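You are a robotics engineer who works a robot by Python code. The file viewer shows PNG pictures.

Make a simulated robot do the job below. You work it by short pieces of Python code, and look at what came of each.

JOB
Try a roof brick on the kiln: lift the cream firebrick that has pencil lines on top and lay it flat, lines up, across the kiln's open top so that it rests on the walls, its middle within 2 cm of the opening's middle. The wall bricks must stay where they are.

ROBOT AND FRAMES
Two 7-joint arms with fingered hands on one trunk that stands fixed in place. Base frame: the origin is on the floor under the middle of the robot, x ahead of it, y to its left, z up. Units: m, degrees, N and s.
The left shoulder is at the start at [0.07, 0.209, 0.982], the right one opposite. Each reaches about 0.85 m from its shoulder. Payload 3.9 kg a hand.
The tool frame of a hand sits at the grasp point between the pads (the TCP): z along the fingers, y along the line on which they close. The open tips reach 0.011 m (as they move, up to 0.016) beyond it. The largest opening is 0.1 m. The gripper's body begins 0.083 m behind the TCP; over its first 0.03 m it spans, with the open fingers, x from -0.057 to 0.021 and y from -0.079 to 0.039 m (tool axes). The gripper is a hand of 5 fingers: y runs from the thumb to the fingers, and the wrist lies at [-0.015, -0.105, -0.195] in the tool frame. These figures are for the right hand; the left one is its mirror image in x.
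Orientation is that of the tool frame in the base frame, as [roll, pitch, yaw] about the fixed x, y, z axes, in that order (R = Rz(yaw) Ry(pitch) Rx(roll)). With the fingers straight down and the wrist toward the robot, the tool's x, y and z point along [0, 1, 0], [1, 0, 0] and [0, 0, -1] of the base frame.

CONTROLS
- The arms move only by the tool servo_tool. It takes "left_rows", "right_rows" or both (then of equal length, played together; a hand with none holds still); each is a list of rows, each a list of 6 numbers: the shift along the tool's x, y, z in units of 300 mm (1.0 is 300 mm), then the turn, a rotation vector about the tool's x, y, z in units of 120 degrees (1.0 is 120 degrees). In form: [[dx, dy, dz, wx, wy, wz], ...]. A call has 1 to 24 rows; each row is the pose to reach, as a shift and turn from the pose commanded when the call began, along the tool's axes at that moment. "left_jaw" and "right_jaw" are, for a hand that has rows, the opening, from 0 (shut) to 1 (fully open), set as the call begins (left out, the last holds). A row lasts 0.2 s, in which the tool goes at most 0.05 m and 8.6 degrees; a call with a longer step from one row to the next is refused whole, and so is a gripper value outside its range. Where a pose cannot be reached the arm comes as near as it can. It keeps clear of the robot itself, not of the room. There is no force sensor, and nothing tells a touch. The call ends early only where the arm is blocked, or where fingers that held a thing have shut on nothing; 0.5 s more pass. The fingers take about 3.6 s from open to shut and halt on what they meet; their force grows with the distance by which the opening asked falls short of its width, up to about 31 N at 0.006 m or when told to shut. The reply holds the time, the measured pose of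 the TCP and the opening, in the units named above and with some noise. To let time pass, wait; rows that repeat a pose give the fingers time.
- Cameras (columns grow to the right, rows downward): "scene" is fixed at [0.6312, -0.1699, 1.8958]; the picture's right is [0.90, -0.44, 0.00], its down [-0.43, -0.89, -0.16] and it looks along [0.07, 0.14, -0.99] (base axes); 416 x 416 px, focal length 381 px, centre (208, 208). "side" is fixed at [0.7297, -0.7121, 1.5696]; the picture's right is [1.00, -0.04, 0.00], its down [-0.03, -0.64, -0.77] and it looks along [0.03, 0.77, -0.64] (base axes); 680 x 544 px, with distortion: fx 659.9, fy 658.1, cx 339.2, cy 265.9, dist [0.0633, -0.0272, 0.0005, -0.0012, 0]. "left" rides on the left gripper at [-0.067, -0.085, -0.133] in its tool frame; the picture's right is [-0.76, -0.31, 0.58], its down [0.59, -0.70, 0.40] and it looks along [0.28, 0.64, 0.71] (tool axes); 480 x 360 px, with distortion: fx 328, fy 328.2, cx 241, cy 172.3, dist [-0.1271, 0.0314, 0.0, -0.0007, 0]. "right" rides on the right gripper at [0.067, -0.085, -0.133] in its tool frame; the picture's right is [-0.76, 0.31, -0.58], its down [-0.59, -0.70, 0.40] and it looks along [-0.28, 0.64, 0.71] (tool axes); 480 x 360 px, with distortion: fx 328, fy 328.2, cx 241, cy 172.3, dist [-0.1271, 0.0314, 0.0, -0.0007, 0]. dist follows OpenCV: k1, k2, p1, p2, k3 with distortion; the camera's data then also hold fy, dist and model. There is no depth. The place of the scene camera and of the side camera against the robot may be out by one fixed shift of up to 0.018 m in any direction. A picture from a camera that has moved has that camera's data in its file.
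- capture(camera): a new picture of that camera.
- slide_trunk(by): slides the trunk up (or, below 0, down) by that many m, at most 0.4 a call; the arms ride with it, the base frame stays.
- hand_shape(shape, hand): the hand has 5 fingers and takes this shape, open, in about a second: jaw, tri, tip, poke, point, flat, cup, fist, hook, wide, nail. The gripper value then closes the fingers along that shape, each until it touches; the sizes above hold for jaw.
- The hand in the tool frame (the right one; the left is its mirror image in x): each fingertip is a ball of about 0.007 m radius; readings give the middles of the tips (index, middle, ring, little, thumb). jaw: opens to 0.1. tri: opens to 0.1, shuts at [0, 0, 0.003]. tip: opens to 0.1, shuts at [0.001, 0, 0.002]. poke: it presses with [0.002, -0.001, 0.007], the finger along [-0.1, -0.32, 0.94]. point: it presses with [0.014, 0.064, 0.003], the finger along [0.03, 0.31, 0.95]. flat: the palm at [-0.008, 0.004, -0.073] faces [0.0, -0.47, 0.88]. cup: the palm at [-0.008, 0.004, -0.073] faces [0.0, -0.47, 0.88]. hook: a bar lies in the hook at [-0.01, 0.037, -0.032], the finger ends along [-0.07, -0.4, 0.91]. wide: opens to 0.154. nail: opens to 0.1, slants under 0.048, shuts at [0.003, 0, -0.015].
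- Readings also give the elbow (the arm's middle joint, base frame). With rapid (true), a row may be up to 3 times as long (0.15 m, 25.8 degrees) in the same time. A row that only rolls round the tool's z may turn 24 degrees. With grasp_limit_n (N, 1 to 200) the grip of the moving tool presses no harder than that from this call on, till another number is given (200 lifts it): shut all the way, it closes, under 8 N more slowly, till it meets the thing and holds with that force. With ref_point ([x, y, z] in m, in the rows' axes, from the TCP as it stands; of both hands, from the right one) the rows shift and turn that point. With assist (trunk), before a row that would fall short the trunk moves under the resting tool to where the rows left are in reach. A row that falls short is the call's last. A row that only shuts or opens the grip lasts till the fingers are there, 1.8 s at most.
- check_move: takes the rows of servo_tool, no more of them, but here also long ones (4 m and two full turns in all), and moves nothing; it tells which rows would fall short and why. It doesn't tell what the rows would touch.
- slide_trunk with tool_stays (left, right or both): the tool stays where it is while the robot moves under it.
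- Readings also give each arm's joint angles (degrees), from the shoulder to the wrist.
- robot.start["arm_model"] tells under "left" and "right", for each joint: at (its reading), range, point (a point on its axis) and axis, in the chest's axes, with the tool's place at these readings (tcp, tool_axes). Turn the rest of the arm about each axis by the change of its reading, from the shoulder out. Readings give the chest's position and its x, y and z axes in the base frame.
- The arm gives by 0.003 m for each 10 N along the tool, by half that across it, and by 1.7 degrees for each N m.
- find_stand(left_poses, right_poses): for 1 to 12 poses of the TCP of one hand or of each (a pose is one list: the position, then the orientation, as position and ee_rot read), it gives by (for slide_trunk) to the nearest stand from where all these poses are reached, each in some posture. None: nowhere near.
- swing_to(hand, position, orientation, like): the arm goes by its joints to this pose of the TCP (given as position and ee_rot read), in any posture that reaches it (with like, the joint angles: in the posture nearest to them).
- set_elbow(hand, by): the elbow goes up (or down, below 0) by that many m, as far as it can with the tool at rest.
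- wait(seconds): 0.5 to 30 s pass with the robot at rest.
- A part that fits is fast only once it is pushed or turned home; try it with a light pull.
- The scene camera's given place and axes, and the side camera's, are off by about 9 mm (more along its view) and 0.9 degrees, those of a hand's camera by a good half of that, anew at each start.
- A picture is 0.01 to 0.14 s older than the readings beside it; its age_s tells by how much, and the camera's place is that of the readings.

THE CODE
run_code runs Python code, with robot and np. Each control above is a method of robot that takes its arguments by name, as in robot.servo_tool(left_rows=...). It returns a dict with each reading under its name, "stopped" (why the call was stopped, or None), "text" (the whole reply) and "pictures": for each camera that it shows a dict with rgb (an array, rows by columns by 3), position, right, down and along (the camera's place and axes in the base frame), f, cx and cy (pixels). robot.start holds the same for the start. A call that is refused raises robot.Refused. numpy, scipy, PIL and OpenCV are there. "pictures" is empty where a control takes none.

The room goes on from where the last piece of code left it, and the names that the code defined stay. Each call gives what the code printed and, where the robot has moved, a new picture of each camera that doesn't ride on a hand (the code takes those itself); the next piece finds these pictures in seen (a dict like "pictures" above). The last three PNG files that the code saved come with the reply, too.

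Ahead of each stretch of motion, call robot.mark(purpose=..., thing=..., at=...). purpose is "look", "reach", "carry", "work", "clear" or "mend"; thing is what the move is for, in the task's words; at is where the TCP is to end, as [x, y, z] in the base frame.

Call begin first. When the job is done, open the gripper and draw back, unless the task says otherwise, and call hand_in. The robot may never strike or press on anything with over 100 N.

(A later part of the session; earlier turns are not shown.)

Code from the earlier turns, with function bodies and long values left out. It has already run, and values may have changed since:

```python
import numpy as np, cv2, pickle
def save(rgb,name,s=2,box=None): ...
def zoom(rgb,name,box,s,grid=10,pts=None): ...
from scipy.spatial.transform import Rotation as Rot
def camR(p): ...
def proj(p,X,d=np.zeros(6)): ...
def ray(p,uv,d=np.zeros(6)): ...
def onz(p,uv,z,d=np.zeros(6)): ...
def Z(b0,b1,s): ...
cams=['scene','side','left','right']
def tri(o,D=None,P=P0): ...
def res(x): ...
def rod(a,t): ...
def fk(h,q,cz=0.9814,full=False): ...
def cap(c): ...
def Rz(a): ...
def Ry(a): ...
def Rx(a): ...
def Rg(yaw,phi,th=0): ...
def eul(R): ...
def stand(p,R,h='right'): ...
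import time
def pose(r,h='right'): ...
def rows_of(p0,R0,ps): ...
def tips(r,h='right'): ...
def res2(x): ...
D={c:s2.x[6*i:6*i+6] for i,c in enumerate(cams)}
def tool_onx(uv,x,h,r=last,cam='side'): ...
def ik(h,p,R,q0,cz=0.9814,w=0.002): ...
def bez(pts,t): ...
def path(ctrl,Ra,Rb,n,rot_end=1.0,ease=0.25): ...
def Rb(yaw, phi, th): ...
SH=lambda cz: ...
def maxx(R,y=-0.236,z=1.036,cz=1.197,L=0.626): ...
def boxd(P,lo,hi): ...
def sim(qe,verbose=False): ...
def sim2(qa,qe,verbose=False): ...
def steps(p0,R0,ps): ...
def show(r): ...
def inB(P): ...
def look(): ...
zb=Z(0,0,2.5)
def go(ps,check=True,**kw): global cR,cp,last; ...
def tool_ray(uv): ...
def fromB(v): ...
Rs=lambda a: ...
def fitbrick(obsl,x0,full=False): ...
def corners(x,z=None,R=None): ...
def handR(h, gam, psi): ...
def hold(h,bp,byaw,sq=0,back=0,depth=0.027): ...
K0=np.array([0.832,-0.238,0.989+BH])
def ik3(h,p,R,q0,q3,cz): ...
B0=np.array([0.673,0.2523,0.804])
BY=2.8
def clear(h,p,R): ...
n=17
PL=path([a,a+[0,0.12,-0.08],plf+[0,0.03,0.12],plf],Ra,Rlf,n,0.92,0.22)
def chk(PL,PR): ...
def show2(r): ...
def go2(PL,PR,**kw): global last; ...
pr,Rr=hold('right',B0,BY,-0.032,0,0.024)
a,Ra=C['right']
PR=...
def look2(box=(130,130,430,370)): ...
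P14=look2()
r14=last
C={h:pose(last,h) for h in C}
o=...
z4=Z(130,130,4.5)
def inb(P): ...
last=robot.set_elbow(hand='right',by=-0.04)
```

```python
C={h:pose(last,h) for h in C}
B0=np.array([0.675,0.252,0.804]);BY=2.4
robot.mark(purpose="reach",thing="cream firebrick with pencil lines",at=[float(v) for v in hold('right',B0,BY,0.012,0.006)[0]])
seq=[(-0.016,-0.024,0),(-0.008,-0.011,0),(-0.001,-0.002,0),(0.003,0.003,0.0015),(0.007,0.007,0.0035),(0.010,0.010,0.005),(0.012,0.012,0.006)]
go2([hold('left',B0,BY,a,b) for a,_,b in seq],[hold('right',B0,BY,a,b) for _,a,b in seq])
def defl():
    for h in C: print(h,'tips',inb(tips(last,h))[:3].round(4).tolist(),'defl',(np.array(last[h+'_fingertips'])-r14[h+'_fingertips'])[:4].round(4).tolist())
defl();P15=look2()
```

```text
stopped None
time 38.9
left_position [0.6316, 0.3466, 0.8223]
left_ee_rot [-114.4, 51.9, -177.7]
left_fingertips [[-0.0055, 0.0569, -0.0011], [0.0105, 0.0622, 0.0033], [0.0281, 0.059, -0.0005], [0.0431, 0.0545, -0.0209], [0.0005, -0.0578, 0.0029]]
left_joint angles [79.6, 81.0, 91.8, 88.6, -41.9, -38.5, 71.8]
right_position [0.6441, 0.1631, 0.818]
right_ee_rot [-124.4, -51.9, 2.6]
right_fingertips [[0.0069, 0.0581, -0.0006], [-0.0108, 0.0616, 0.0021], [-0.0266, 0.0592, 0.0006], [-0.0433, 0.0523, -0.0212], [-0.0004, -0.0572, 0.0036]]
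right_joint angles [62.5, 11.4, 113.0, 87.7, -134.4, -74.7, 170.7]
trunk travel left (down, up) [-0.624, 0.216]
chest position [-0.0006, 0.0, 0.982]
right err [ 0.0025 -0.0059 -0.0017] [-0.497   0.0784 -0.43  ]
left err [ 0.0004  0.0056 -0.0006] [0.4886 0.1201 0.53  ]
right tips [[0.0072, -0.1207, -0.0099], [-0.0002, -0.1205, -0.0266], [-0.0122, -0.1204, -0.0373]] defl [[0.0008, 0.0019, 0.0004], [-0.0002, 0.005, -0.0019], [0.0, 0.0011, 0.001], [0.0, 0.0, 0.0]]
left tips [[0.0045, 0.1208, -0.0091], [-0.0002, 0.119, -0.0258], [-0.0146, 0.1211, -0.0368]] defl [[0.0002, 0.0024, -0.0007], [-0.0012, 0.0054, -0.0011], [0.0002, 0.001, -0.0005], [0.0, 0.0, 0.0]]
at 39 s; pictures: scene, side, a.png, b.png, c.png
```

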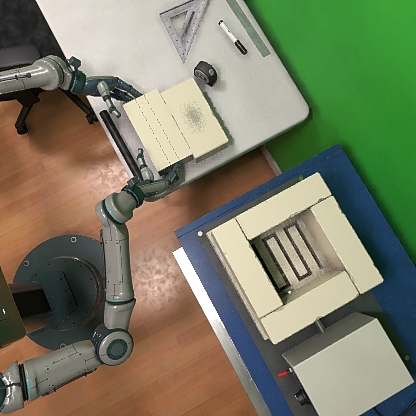

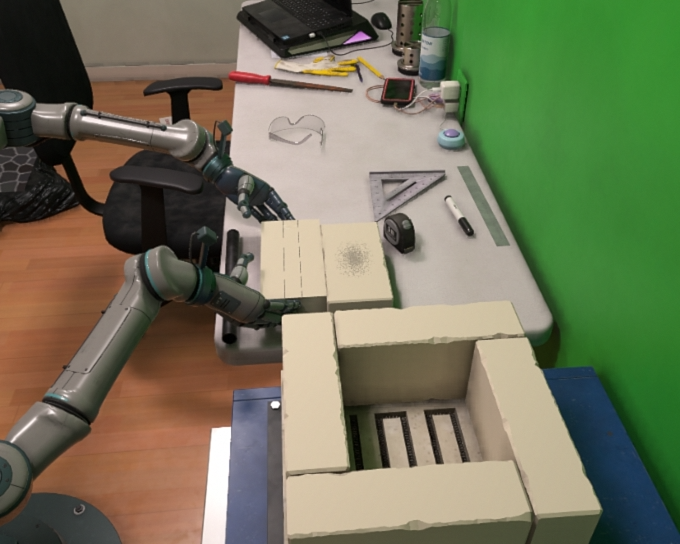

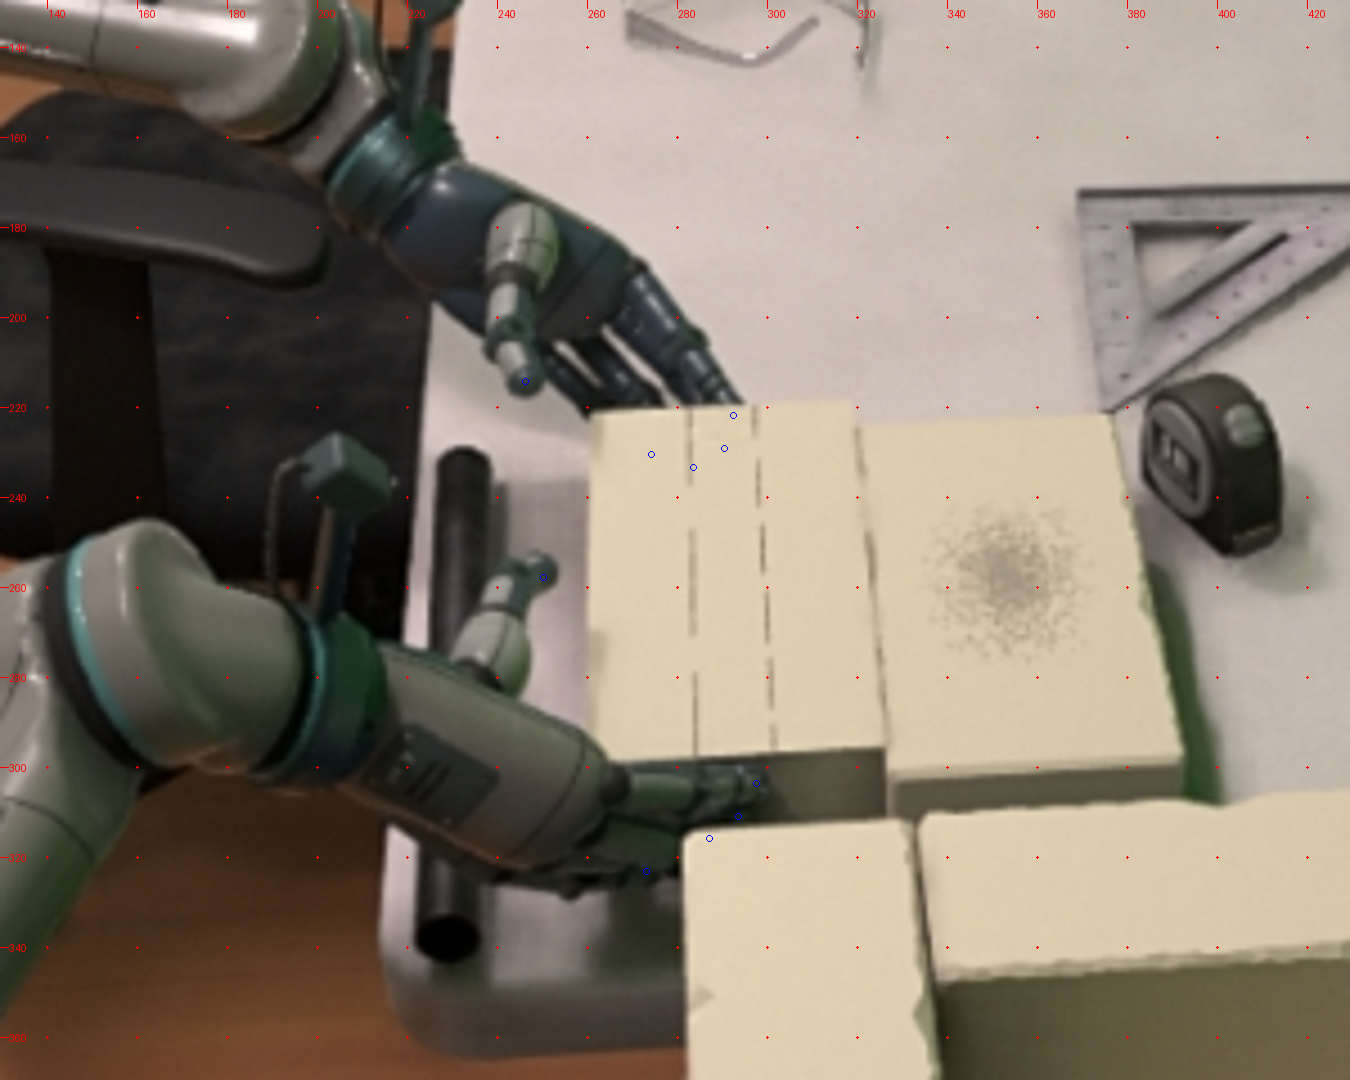

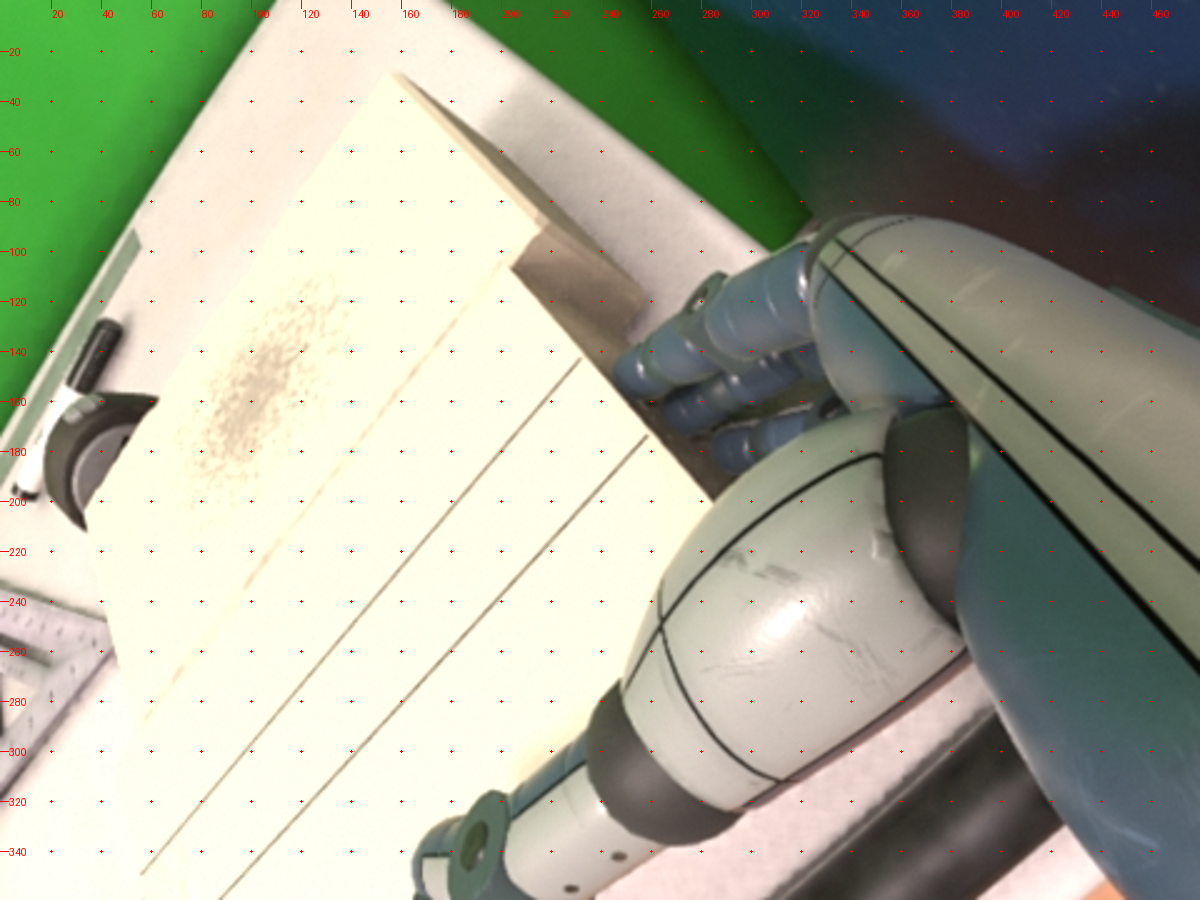

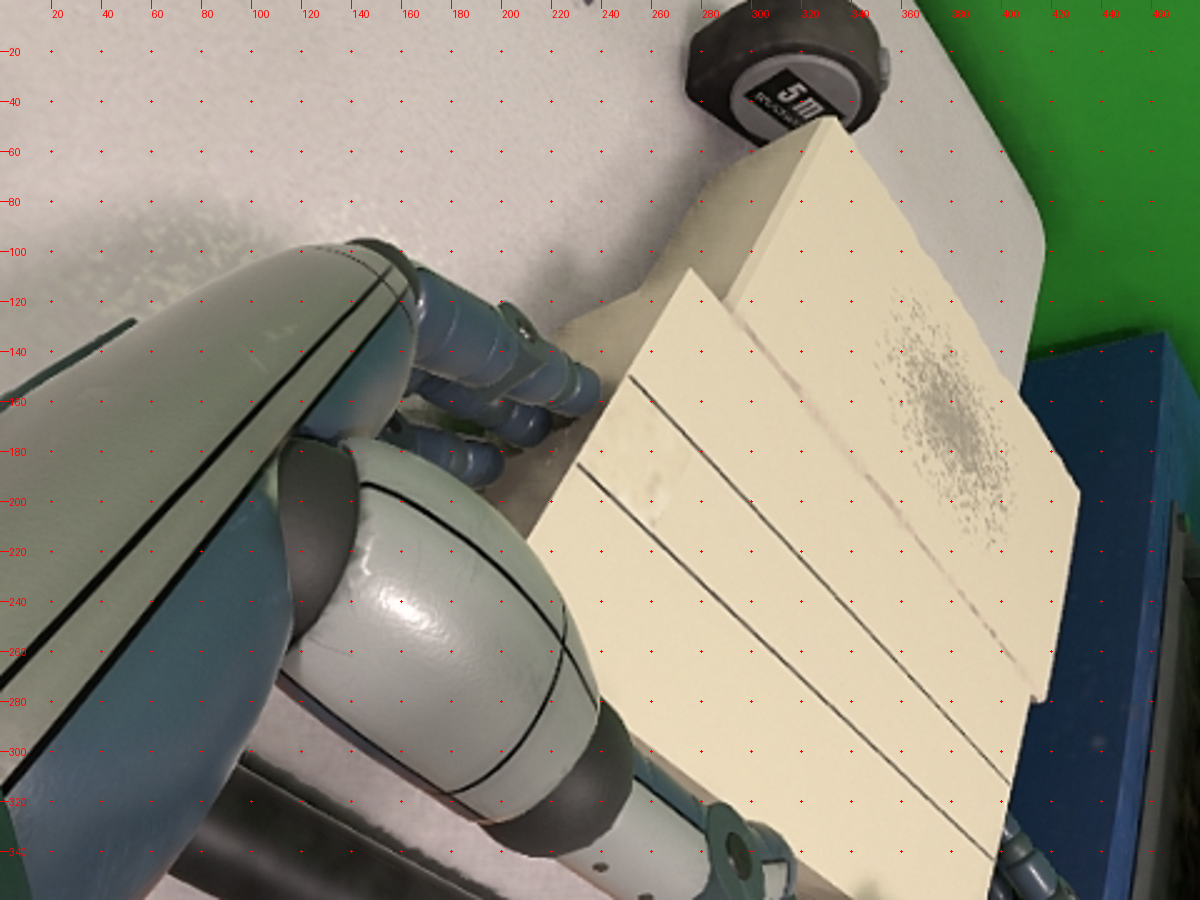

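```python
SQ,BK=0.018,0.0075
robot.mark(purpose="carry",thing="cream firebrick with pencil lines",at=[float(v) for v in hold('right',K0,2.8,SQ,BK)[0]])
seq=[(0.015,0.007,[0,0,0]),(SQ,BK,[0,0,0]),(SQ,BK,[-0.001,0,0.003]),(SQ,BK,[-0.003,0,0.007]),(SQ,BK,[-0.005,-0.001,0.013]),(SQ,BK,[-0.006,-0.003,0.019]),(SQ,BK,[-0.006,-0.004,0.023])]
go2([hold('left',B0+d,BY,a,b) for a,b,d in seq],[hold('right',B0+d,BY,a,b) for a,b,d in seq]);Bn=B0+seq[-1][2]
defl();P16=look2();r16=last
```

```text
stopped None
time 40.9
left_position [0.623, 0.3441, 0.8431]
left_ee_rot [-115.7, 51.5, -177.4]
left_fingertips [[-0.0058, 0.0549, 0.0005], [0.011, 0.0578, 0.003], [0.0275, 0.0575, 0.0016], [0.0431, 0.0545, -0.0209], [0.0005, -0.0578, 0.0029]]
left_joint angles [83.2, 83.4, 91.4, 92.6, -48.0, -40.2, 80.2]
right_position [0.6372, 0.1607, 0.8398]
right_ee_rot [-125.5, -51.6, 2.6]
right_fingertips [[0.0057, 0.0523, 0.0003], [-0.011, 0.058, 0.0036], [-0.0271, 0.0571, -0.0002], [-0.0433, 0.0523, -0.0212], [-0.0004, -0.0572, 0.0036]]
right_joint angles [63.6, 11.2, 114.8, 89.9, -131.8, -80.3, 172.3]
trunk travel left (down, up) [-0.624, 0.216]
chest position [0.0011, 0.0002, 0.9822]
right err [ 0.003  -0.0103 -0.0039] [-1.1913  0.3483 -1.2931]
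left err [-0.0013  0.0131 -0.0037] [1.2771 0.5562 1.8492]
right tips [[-0.0044, -0.1196, 0.0137], [-0.0097, -0.1203, -0.0034], [-0.022, -0.1229, -0.0142]] defl [[-0.0004, -0.0039, 0.0013], [-0.0004, 0.0014, -0.0004], [-0.0005, -0.001, 0.0002], [0.0, 0.0, 0.0]]
left tips [[-0.0057, 0.1177, 0.0127], [-0.0132, 0.1167, -0.0027], [-0.0242, 0.1178, -0.0151]] defl [[-0.0001, 0.0004, 0.0009], [-0.0007, 0.001, -0.0014], [-0.0004, -0.0005, 0.0016], [0.0, 0.0, 0.0]]
at 41 s; pictures: scene, side, a.png, b.png, c.png
```

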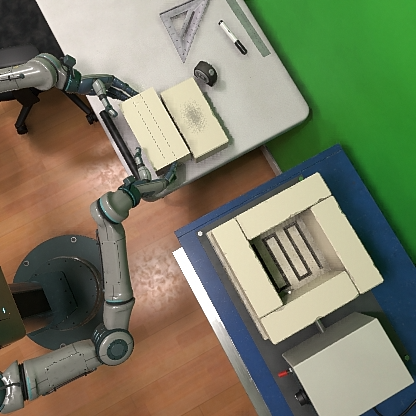

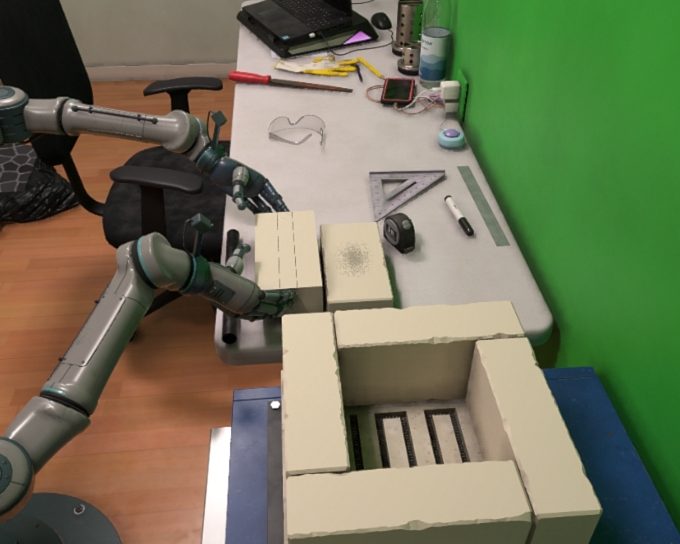

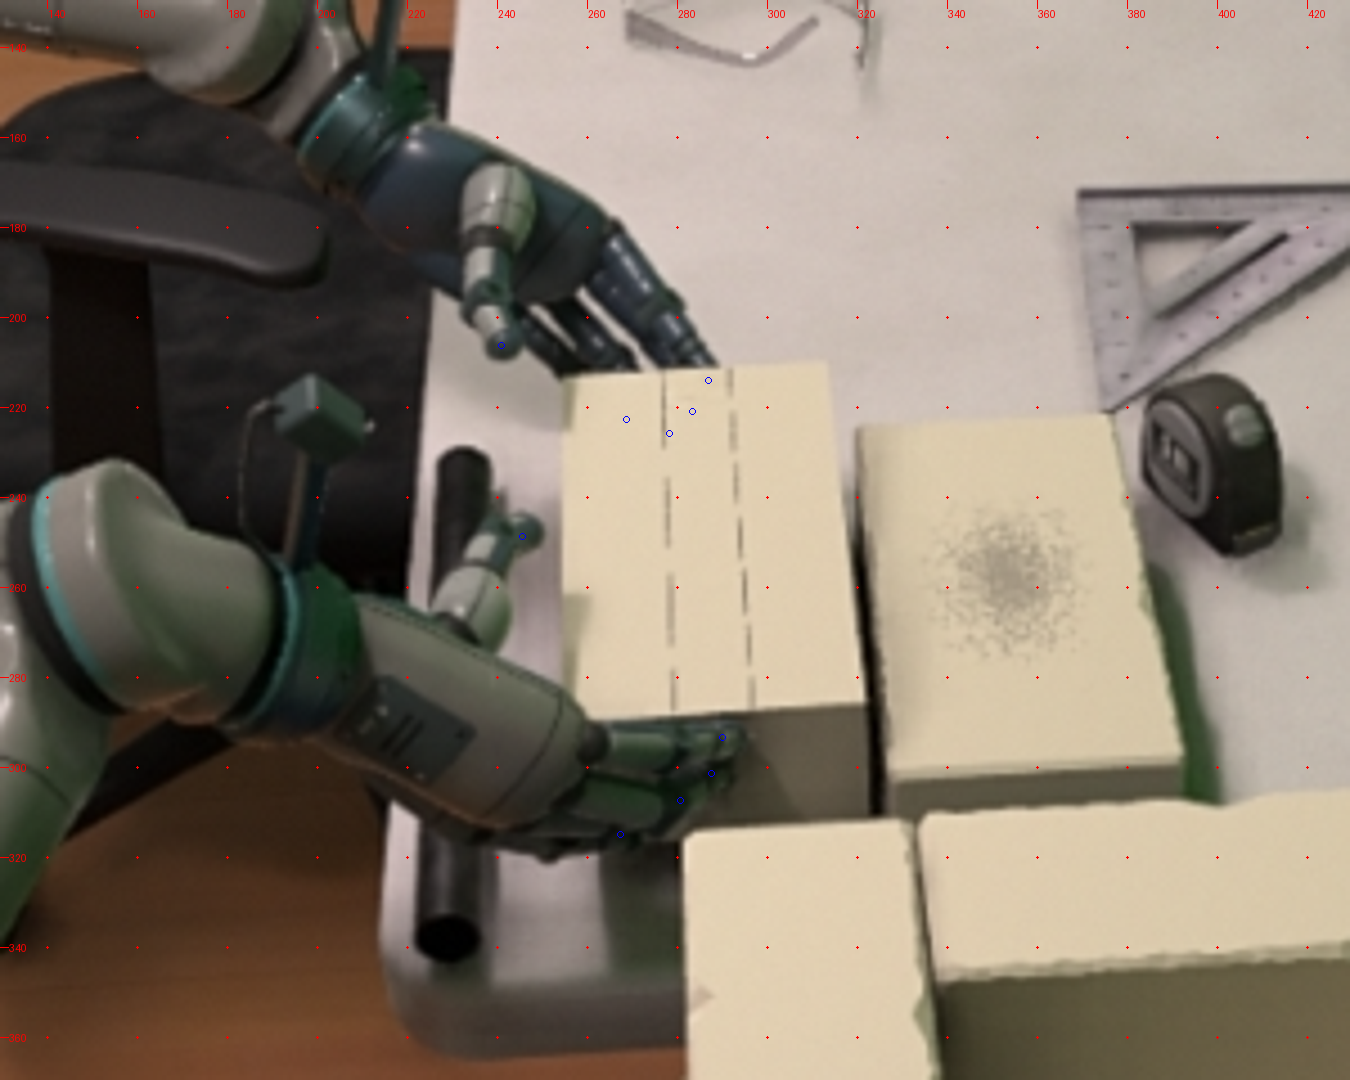

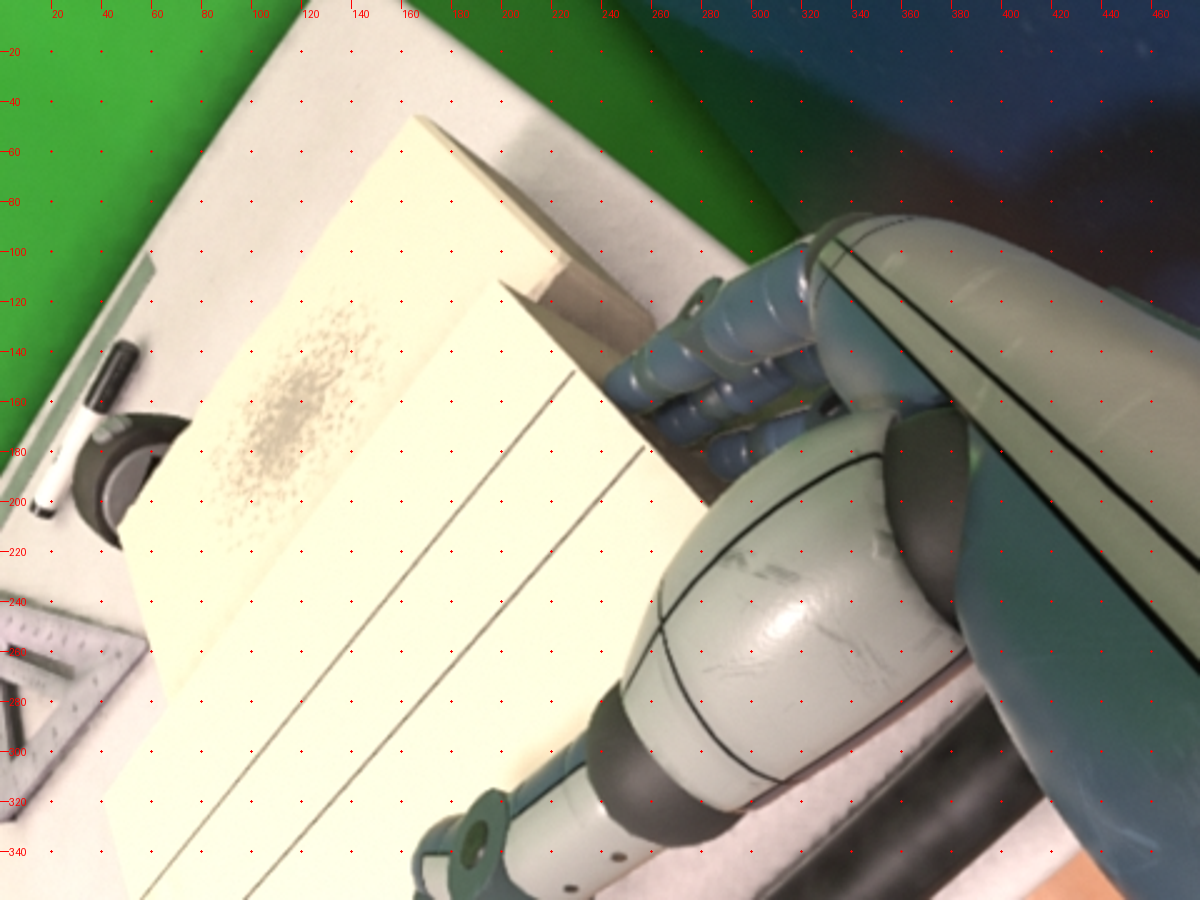

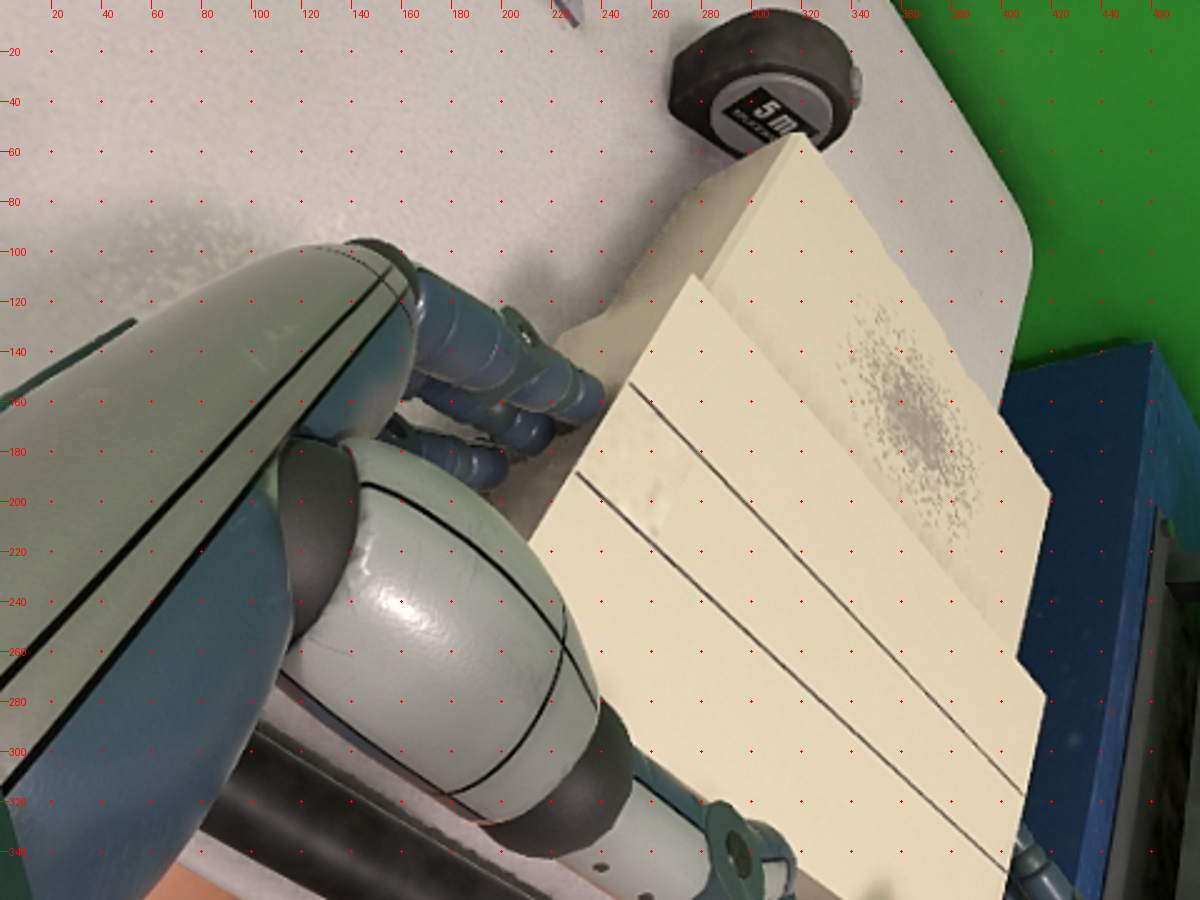

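```python
def trunk(by):
    global last,Bn
    t0=last['trunk travel left (down, up)'][1]
    last=robot.slide_trunk(by=by);d=t0-last['trunk travel left (down, up)'][1]
    for h in C: C[h]=(C[h][0]+[0,0,d],C[h][1])
    Bn=Bn+[0,0,d];show2(last)
def sqz(): return np.linalg.norm(tips(last)[1]-tips(last,'left')[1]),[round(float(np.degrees(Rot.from_matrix(pose(last,h)[1]@C[h][1].T).magnitude())),2) for h in C]
print(sqz())
trunk(0.012);print(sqz())
P17=look2()
```

```text
(np.float64(0.2369845454499), [1.79, 2.32])
stopped None
time 41.8
left_position [0.6235, 0.3442, 0.8552]
left_ee_rot [-115.8, 51.5, -177.6]
left_fingertips [[-0.0071, 0.0552, 0.0006], [0.0118, 0.0587, 0.0044], [0.0275, 0.0575, 0.0016], [0.0431, 0.0545, -0.0209], [0.0005, -0.0578, 0.0029]]
left_joint angles [81.3, 83.4, 93.6, 92.6, -48.4, -40.5, 80.5]
right_position [0.6383, 0.1605, 0.8513]
right_ee_rot [-125.7, -51.7, 2.5]
right_fingertips [[0.0048, 0.0529, 0.0008], [-0.011, 0.058, 0.0036], [-0.0278, 0.0566, -0.0002], [-0.0433, 0.0523, -0.0212], [-0.0004, -0.0572, 0.0036]]
right_joint angles [63.6, 11.2, 115.0, 89.9, -131.8, -80.6, 172.3]
trunk travel left (down, up) [-0.636, 0.204]
chest position [0.001, 0.0009, 0.9945]
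right err [ 0.0041 -0.0105 -0.0044] [-1.3089  0.2442 -1.5514]
left err [-0.0008  0.0132 -0.0036] [1.3399 0.5565 1.7277]
(np.float64(0.23663668881113292), [2.04, 2.26])
at 43 s; pictures: scene, side, a.png, b.png, c.png
```

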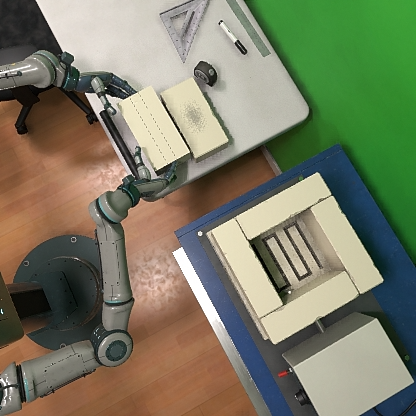

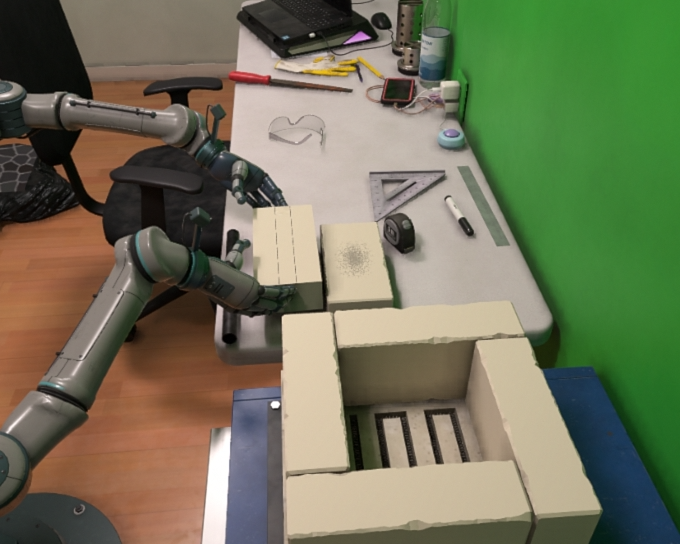

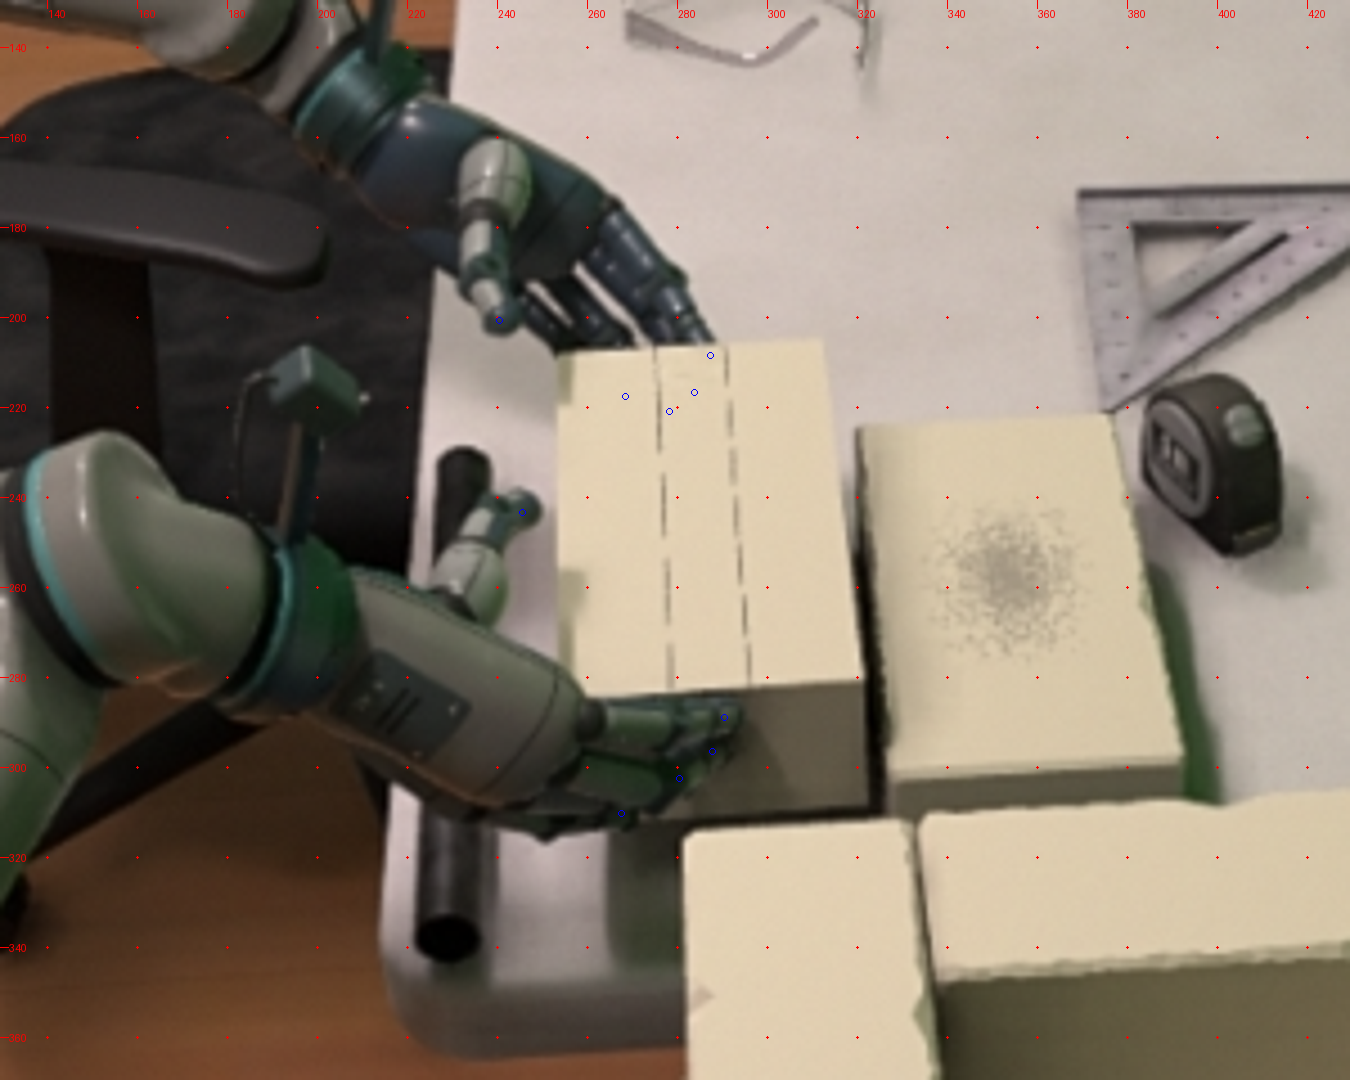

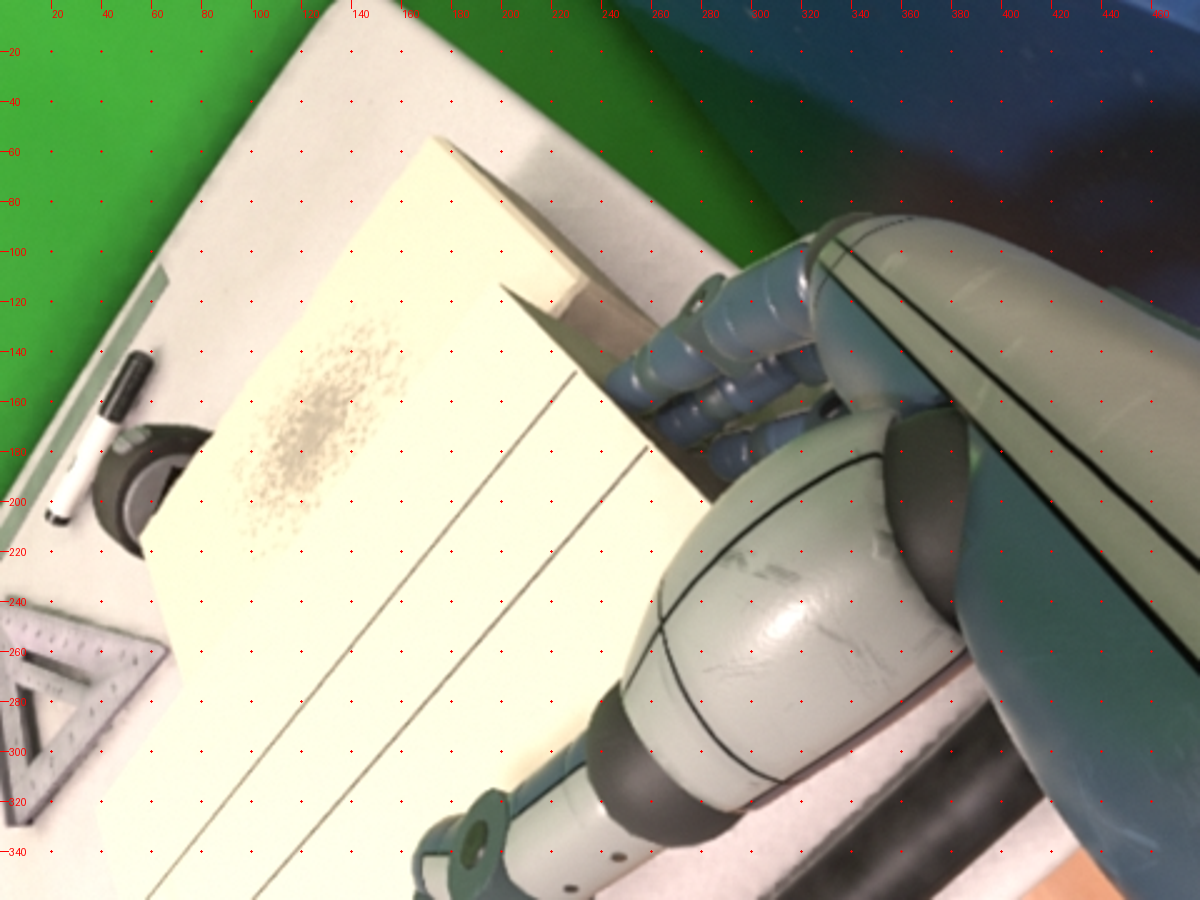

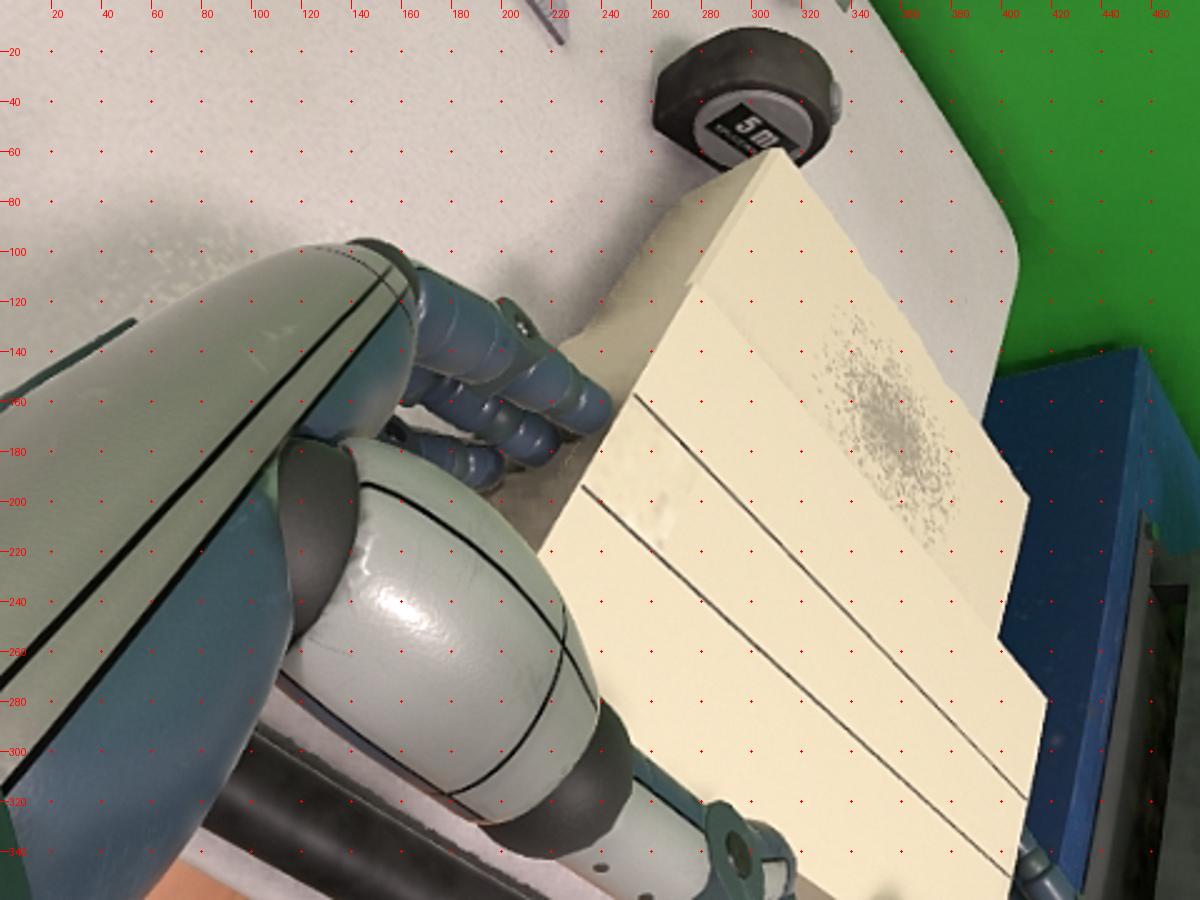

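```python
Pa={c:cap(c) for c in ['left','right','side']}
time.sleep(2.0)
Pb={c:cap(c) for c in ['left','right','side']}
save(np.vstack([np.hstack([P['left']['rgb'][90:240,150:300] for P in (P16,P17,Pa,Pb)]),np.hstack([P['right']['rgb'][80:230,190:340] for P in (P16,P17,Pa,Pb)]),np.hstack([P['side']['rgb'][170:320,200:350] for P in (P16,P17,Pa,Pb)])]),'a.png',2.8)
```

```text
at 43 s; pictures: a.png
```

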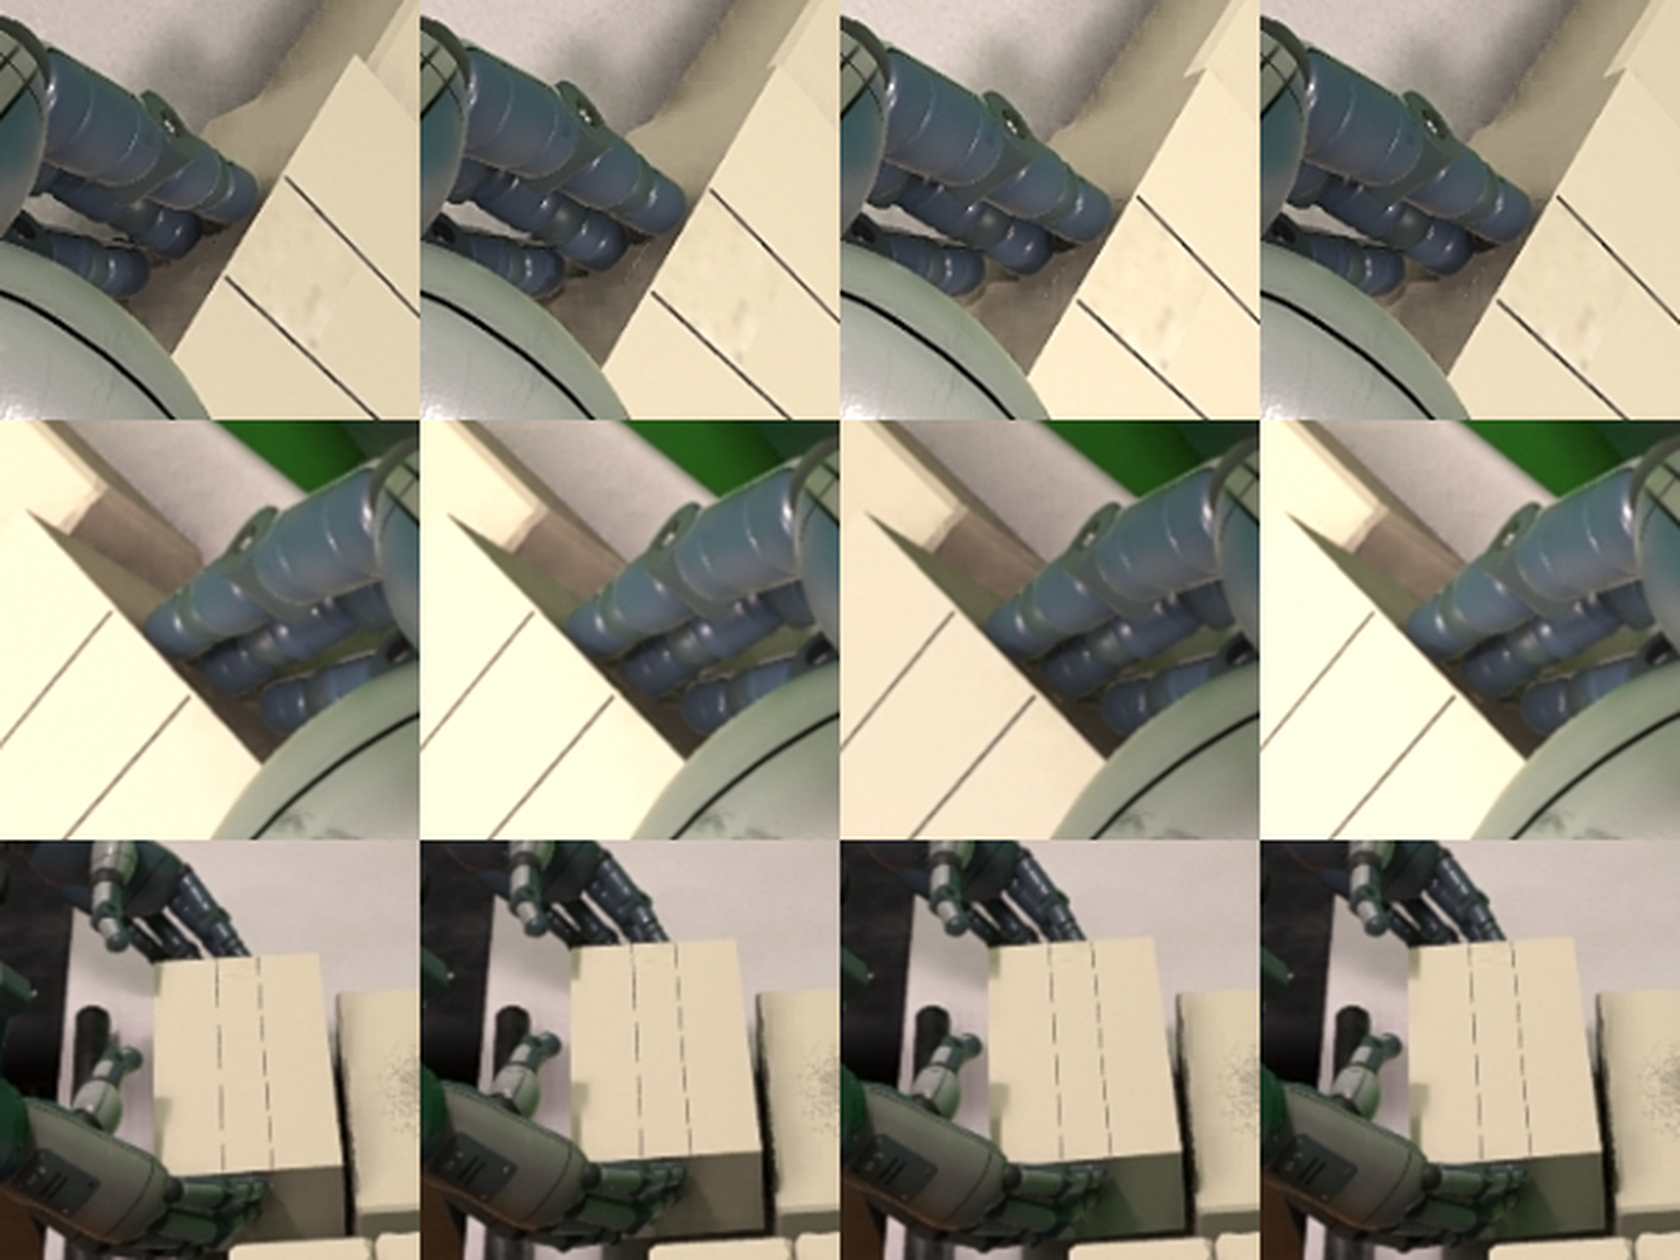

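```python
last=robot.wait(seconds=2);show2(last);print(sqz(),last['left_finger_gap'],last['right_finger_gap']);defl()
Pc={c:cap(c) for c in ['left','right','side']}
def cmp(Ps): save(np.vstack([np.hstack([P['left']['rgb'][90:240,150:300] for P in Ps]),np.hstack([P['right']['rgb'][80:230,190:340] for P in Ps]),np.hstack([P['side']['rgb'][170:320,200:350] for P in Ps])]),'a.png',2.8)
cmp((P15,P16,Pb,Pc))
```

```text
stopped None
time 45.1
left_position [0.6246, 0.3444, 0.8562]
left_ee_rot [-115.5, 51.5, -177.2]
left_fingertips [[-0.0059, 0.0511, 0.001], [0.0101, 0.0563, 0.0044], [0.0283, 0.0582, 0.0007], [0.0431, 0.0545, -0.0209], [0.0005, -0.0578, 0.0029]]
left_joint angles [81.3, 83.5, 93.6, 92.6, -48.3, -40.4, 80.5]
right_position [0.6384, 0.1587, 0.8514]
right_ee_rot [-125.7, -51.7, 2.4]
right_fingertips [[0.0048, 0.0529, 0.0008], [-0.011, 0.0563, 0.0039], [-0.0278, 0.0566, -0.0002], [-0.0433, 0.0523, -0.0212], [-0.0004, -0.0572, 0.0036]]
right_joint angles [63.6, 11.3, 114.9, 89.9, -131.8, -80.6, 172.4]
trunk travel left (down, up) [-0.636, 0.204]
chest position [0.0006, 0.0008, 0.9945]
right err [ 0.0042 -0.0123 -0.0043] [-1.3086  0.2454 -1.6514]
left err [ 0.0003  0.0134 -0.0026] [1.1524 0.5528 1.8921]
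(np.float64(0.2363328598464405), [2.12, 2.28]) 0.0894 0.1
right tips [[-0.0034, -0.1219, 0.0243], [-0.0096, -0.1214, 0.009], [-0.0217, -0.1249, -0.0028]] defl [[-0.0013, -0.0033, 0.0018], [-0.0004, -0.0003, -0.0001], [-0.0012, -0.0015, 0.0002], [0.0, 0.0, 0.0]]
left tips [[-0.0065, 0.1158, 0.0278], [-0.0117, 0.1149, 0.0115], [-0.0229, 0.119, -0.0028]] defl [[-0.0002, -0.0034, 0.0014], [-0.0016, -0.0005, 0.0], [0.0004, 0.0002, 0.0007], [0.0, 0.0, 0.0]]
at 46 s; pictures: scene, side, a.png
```

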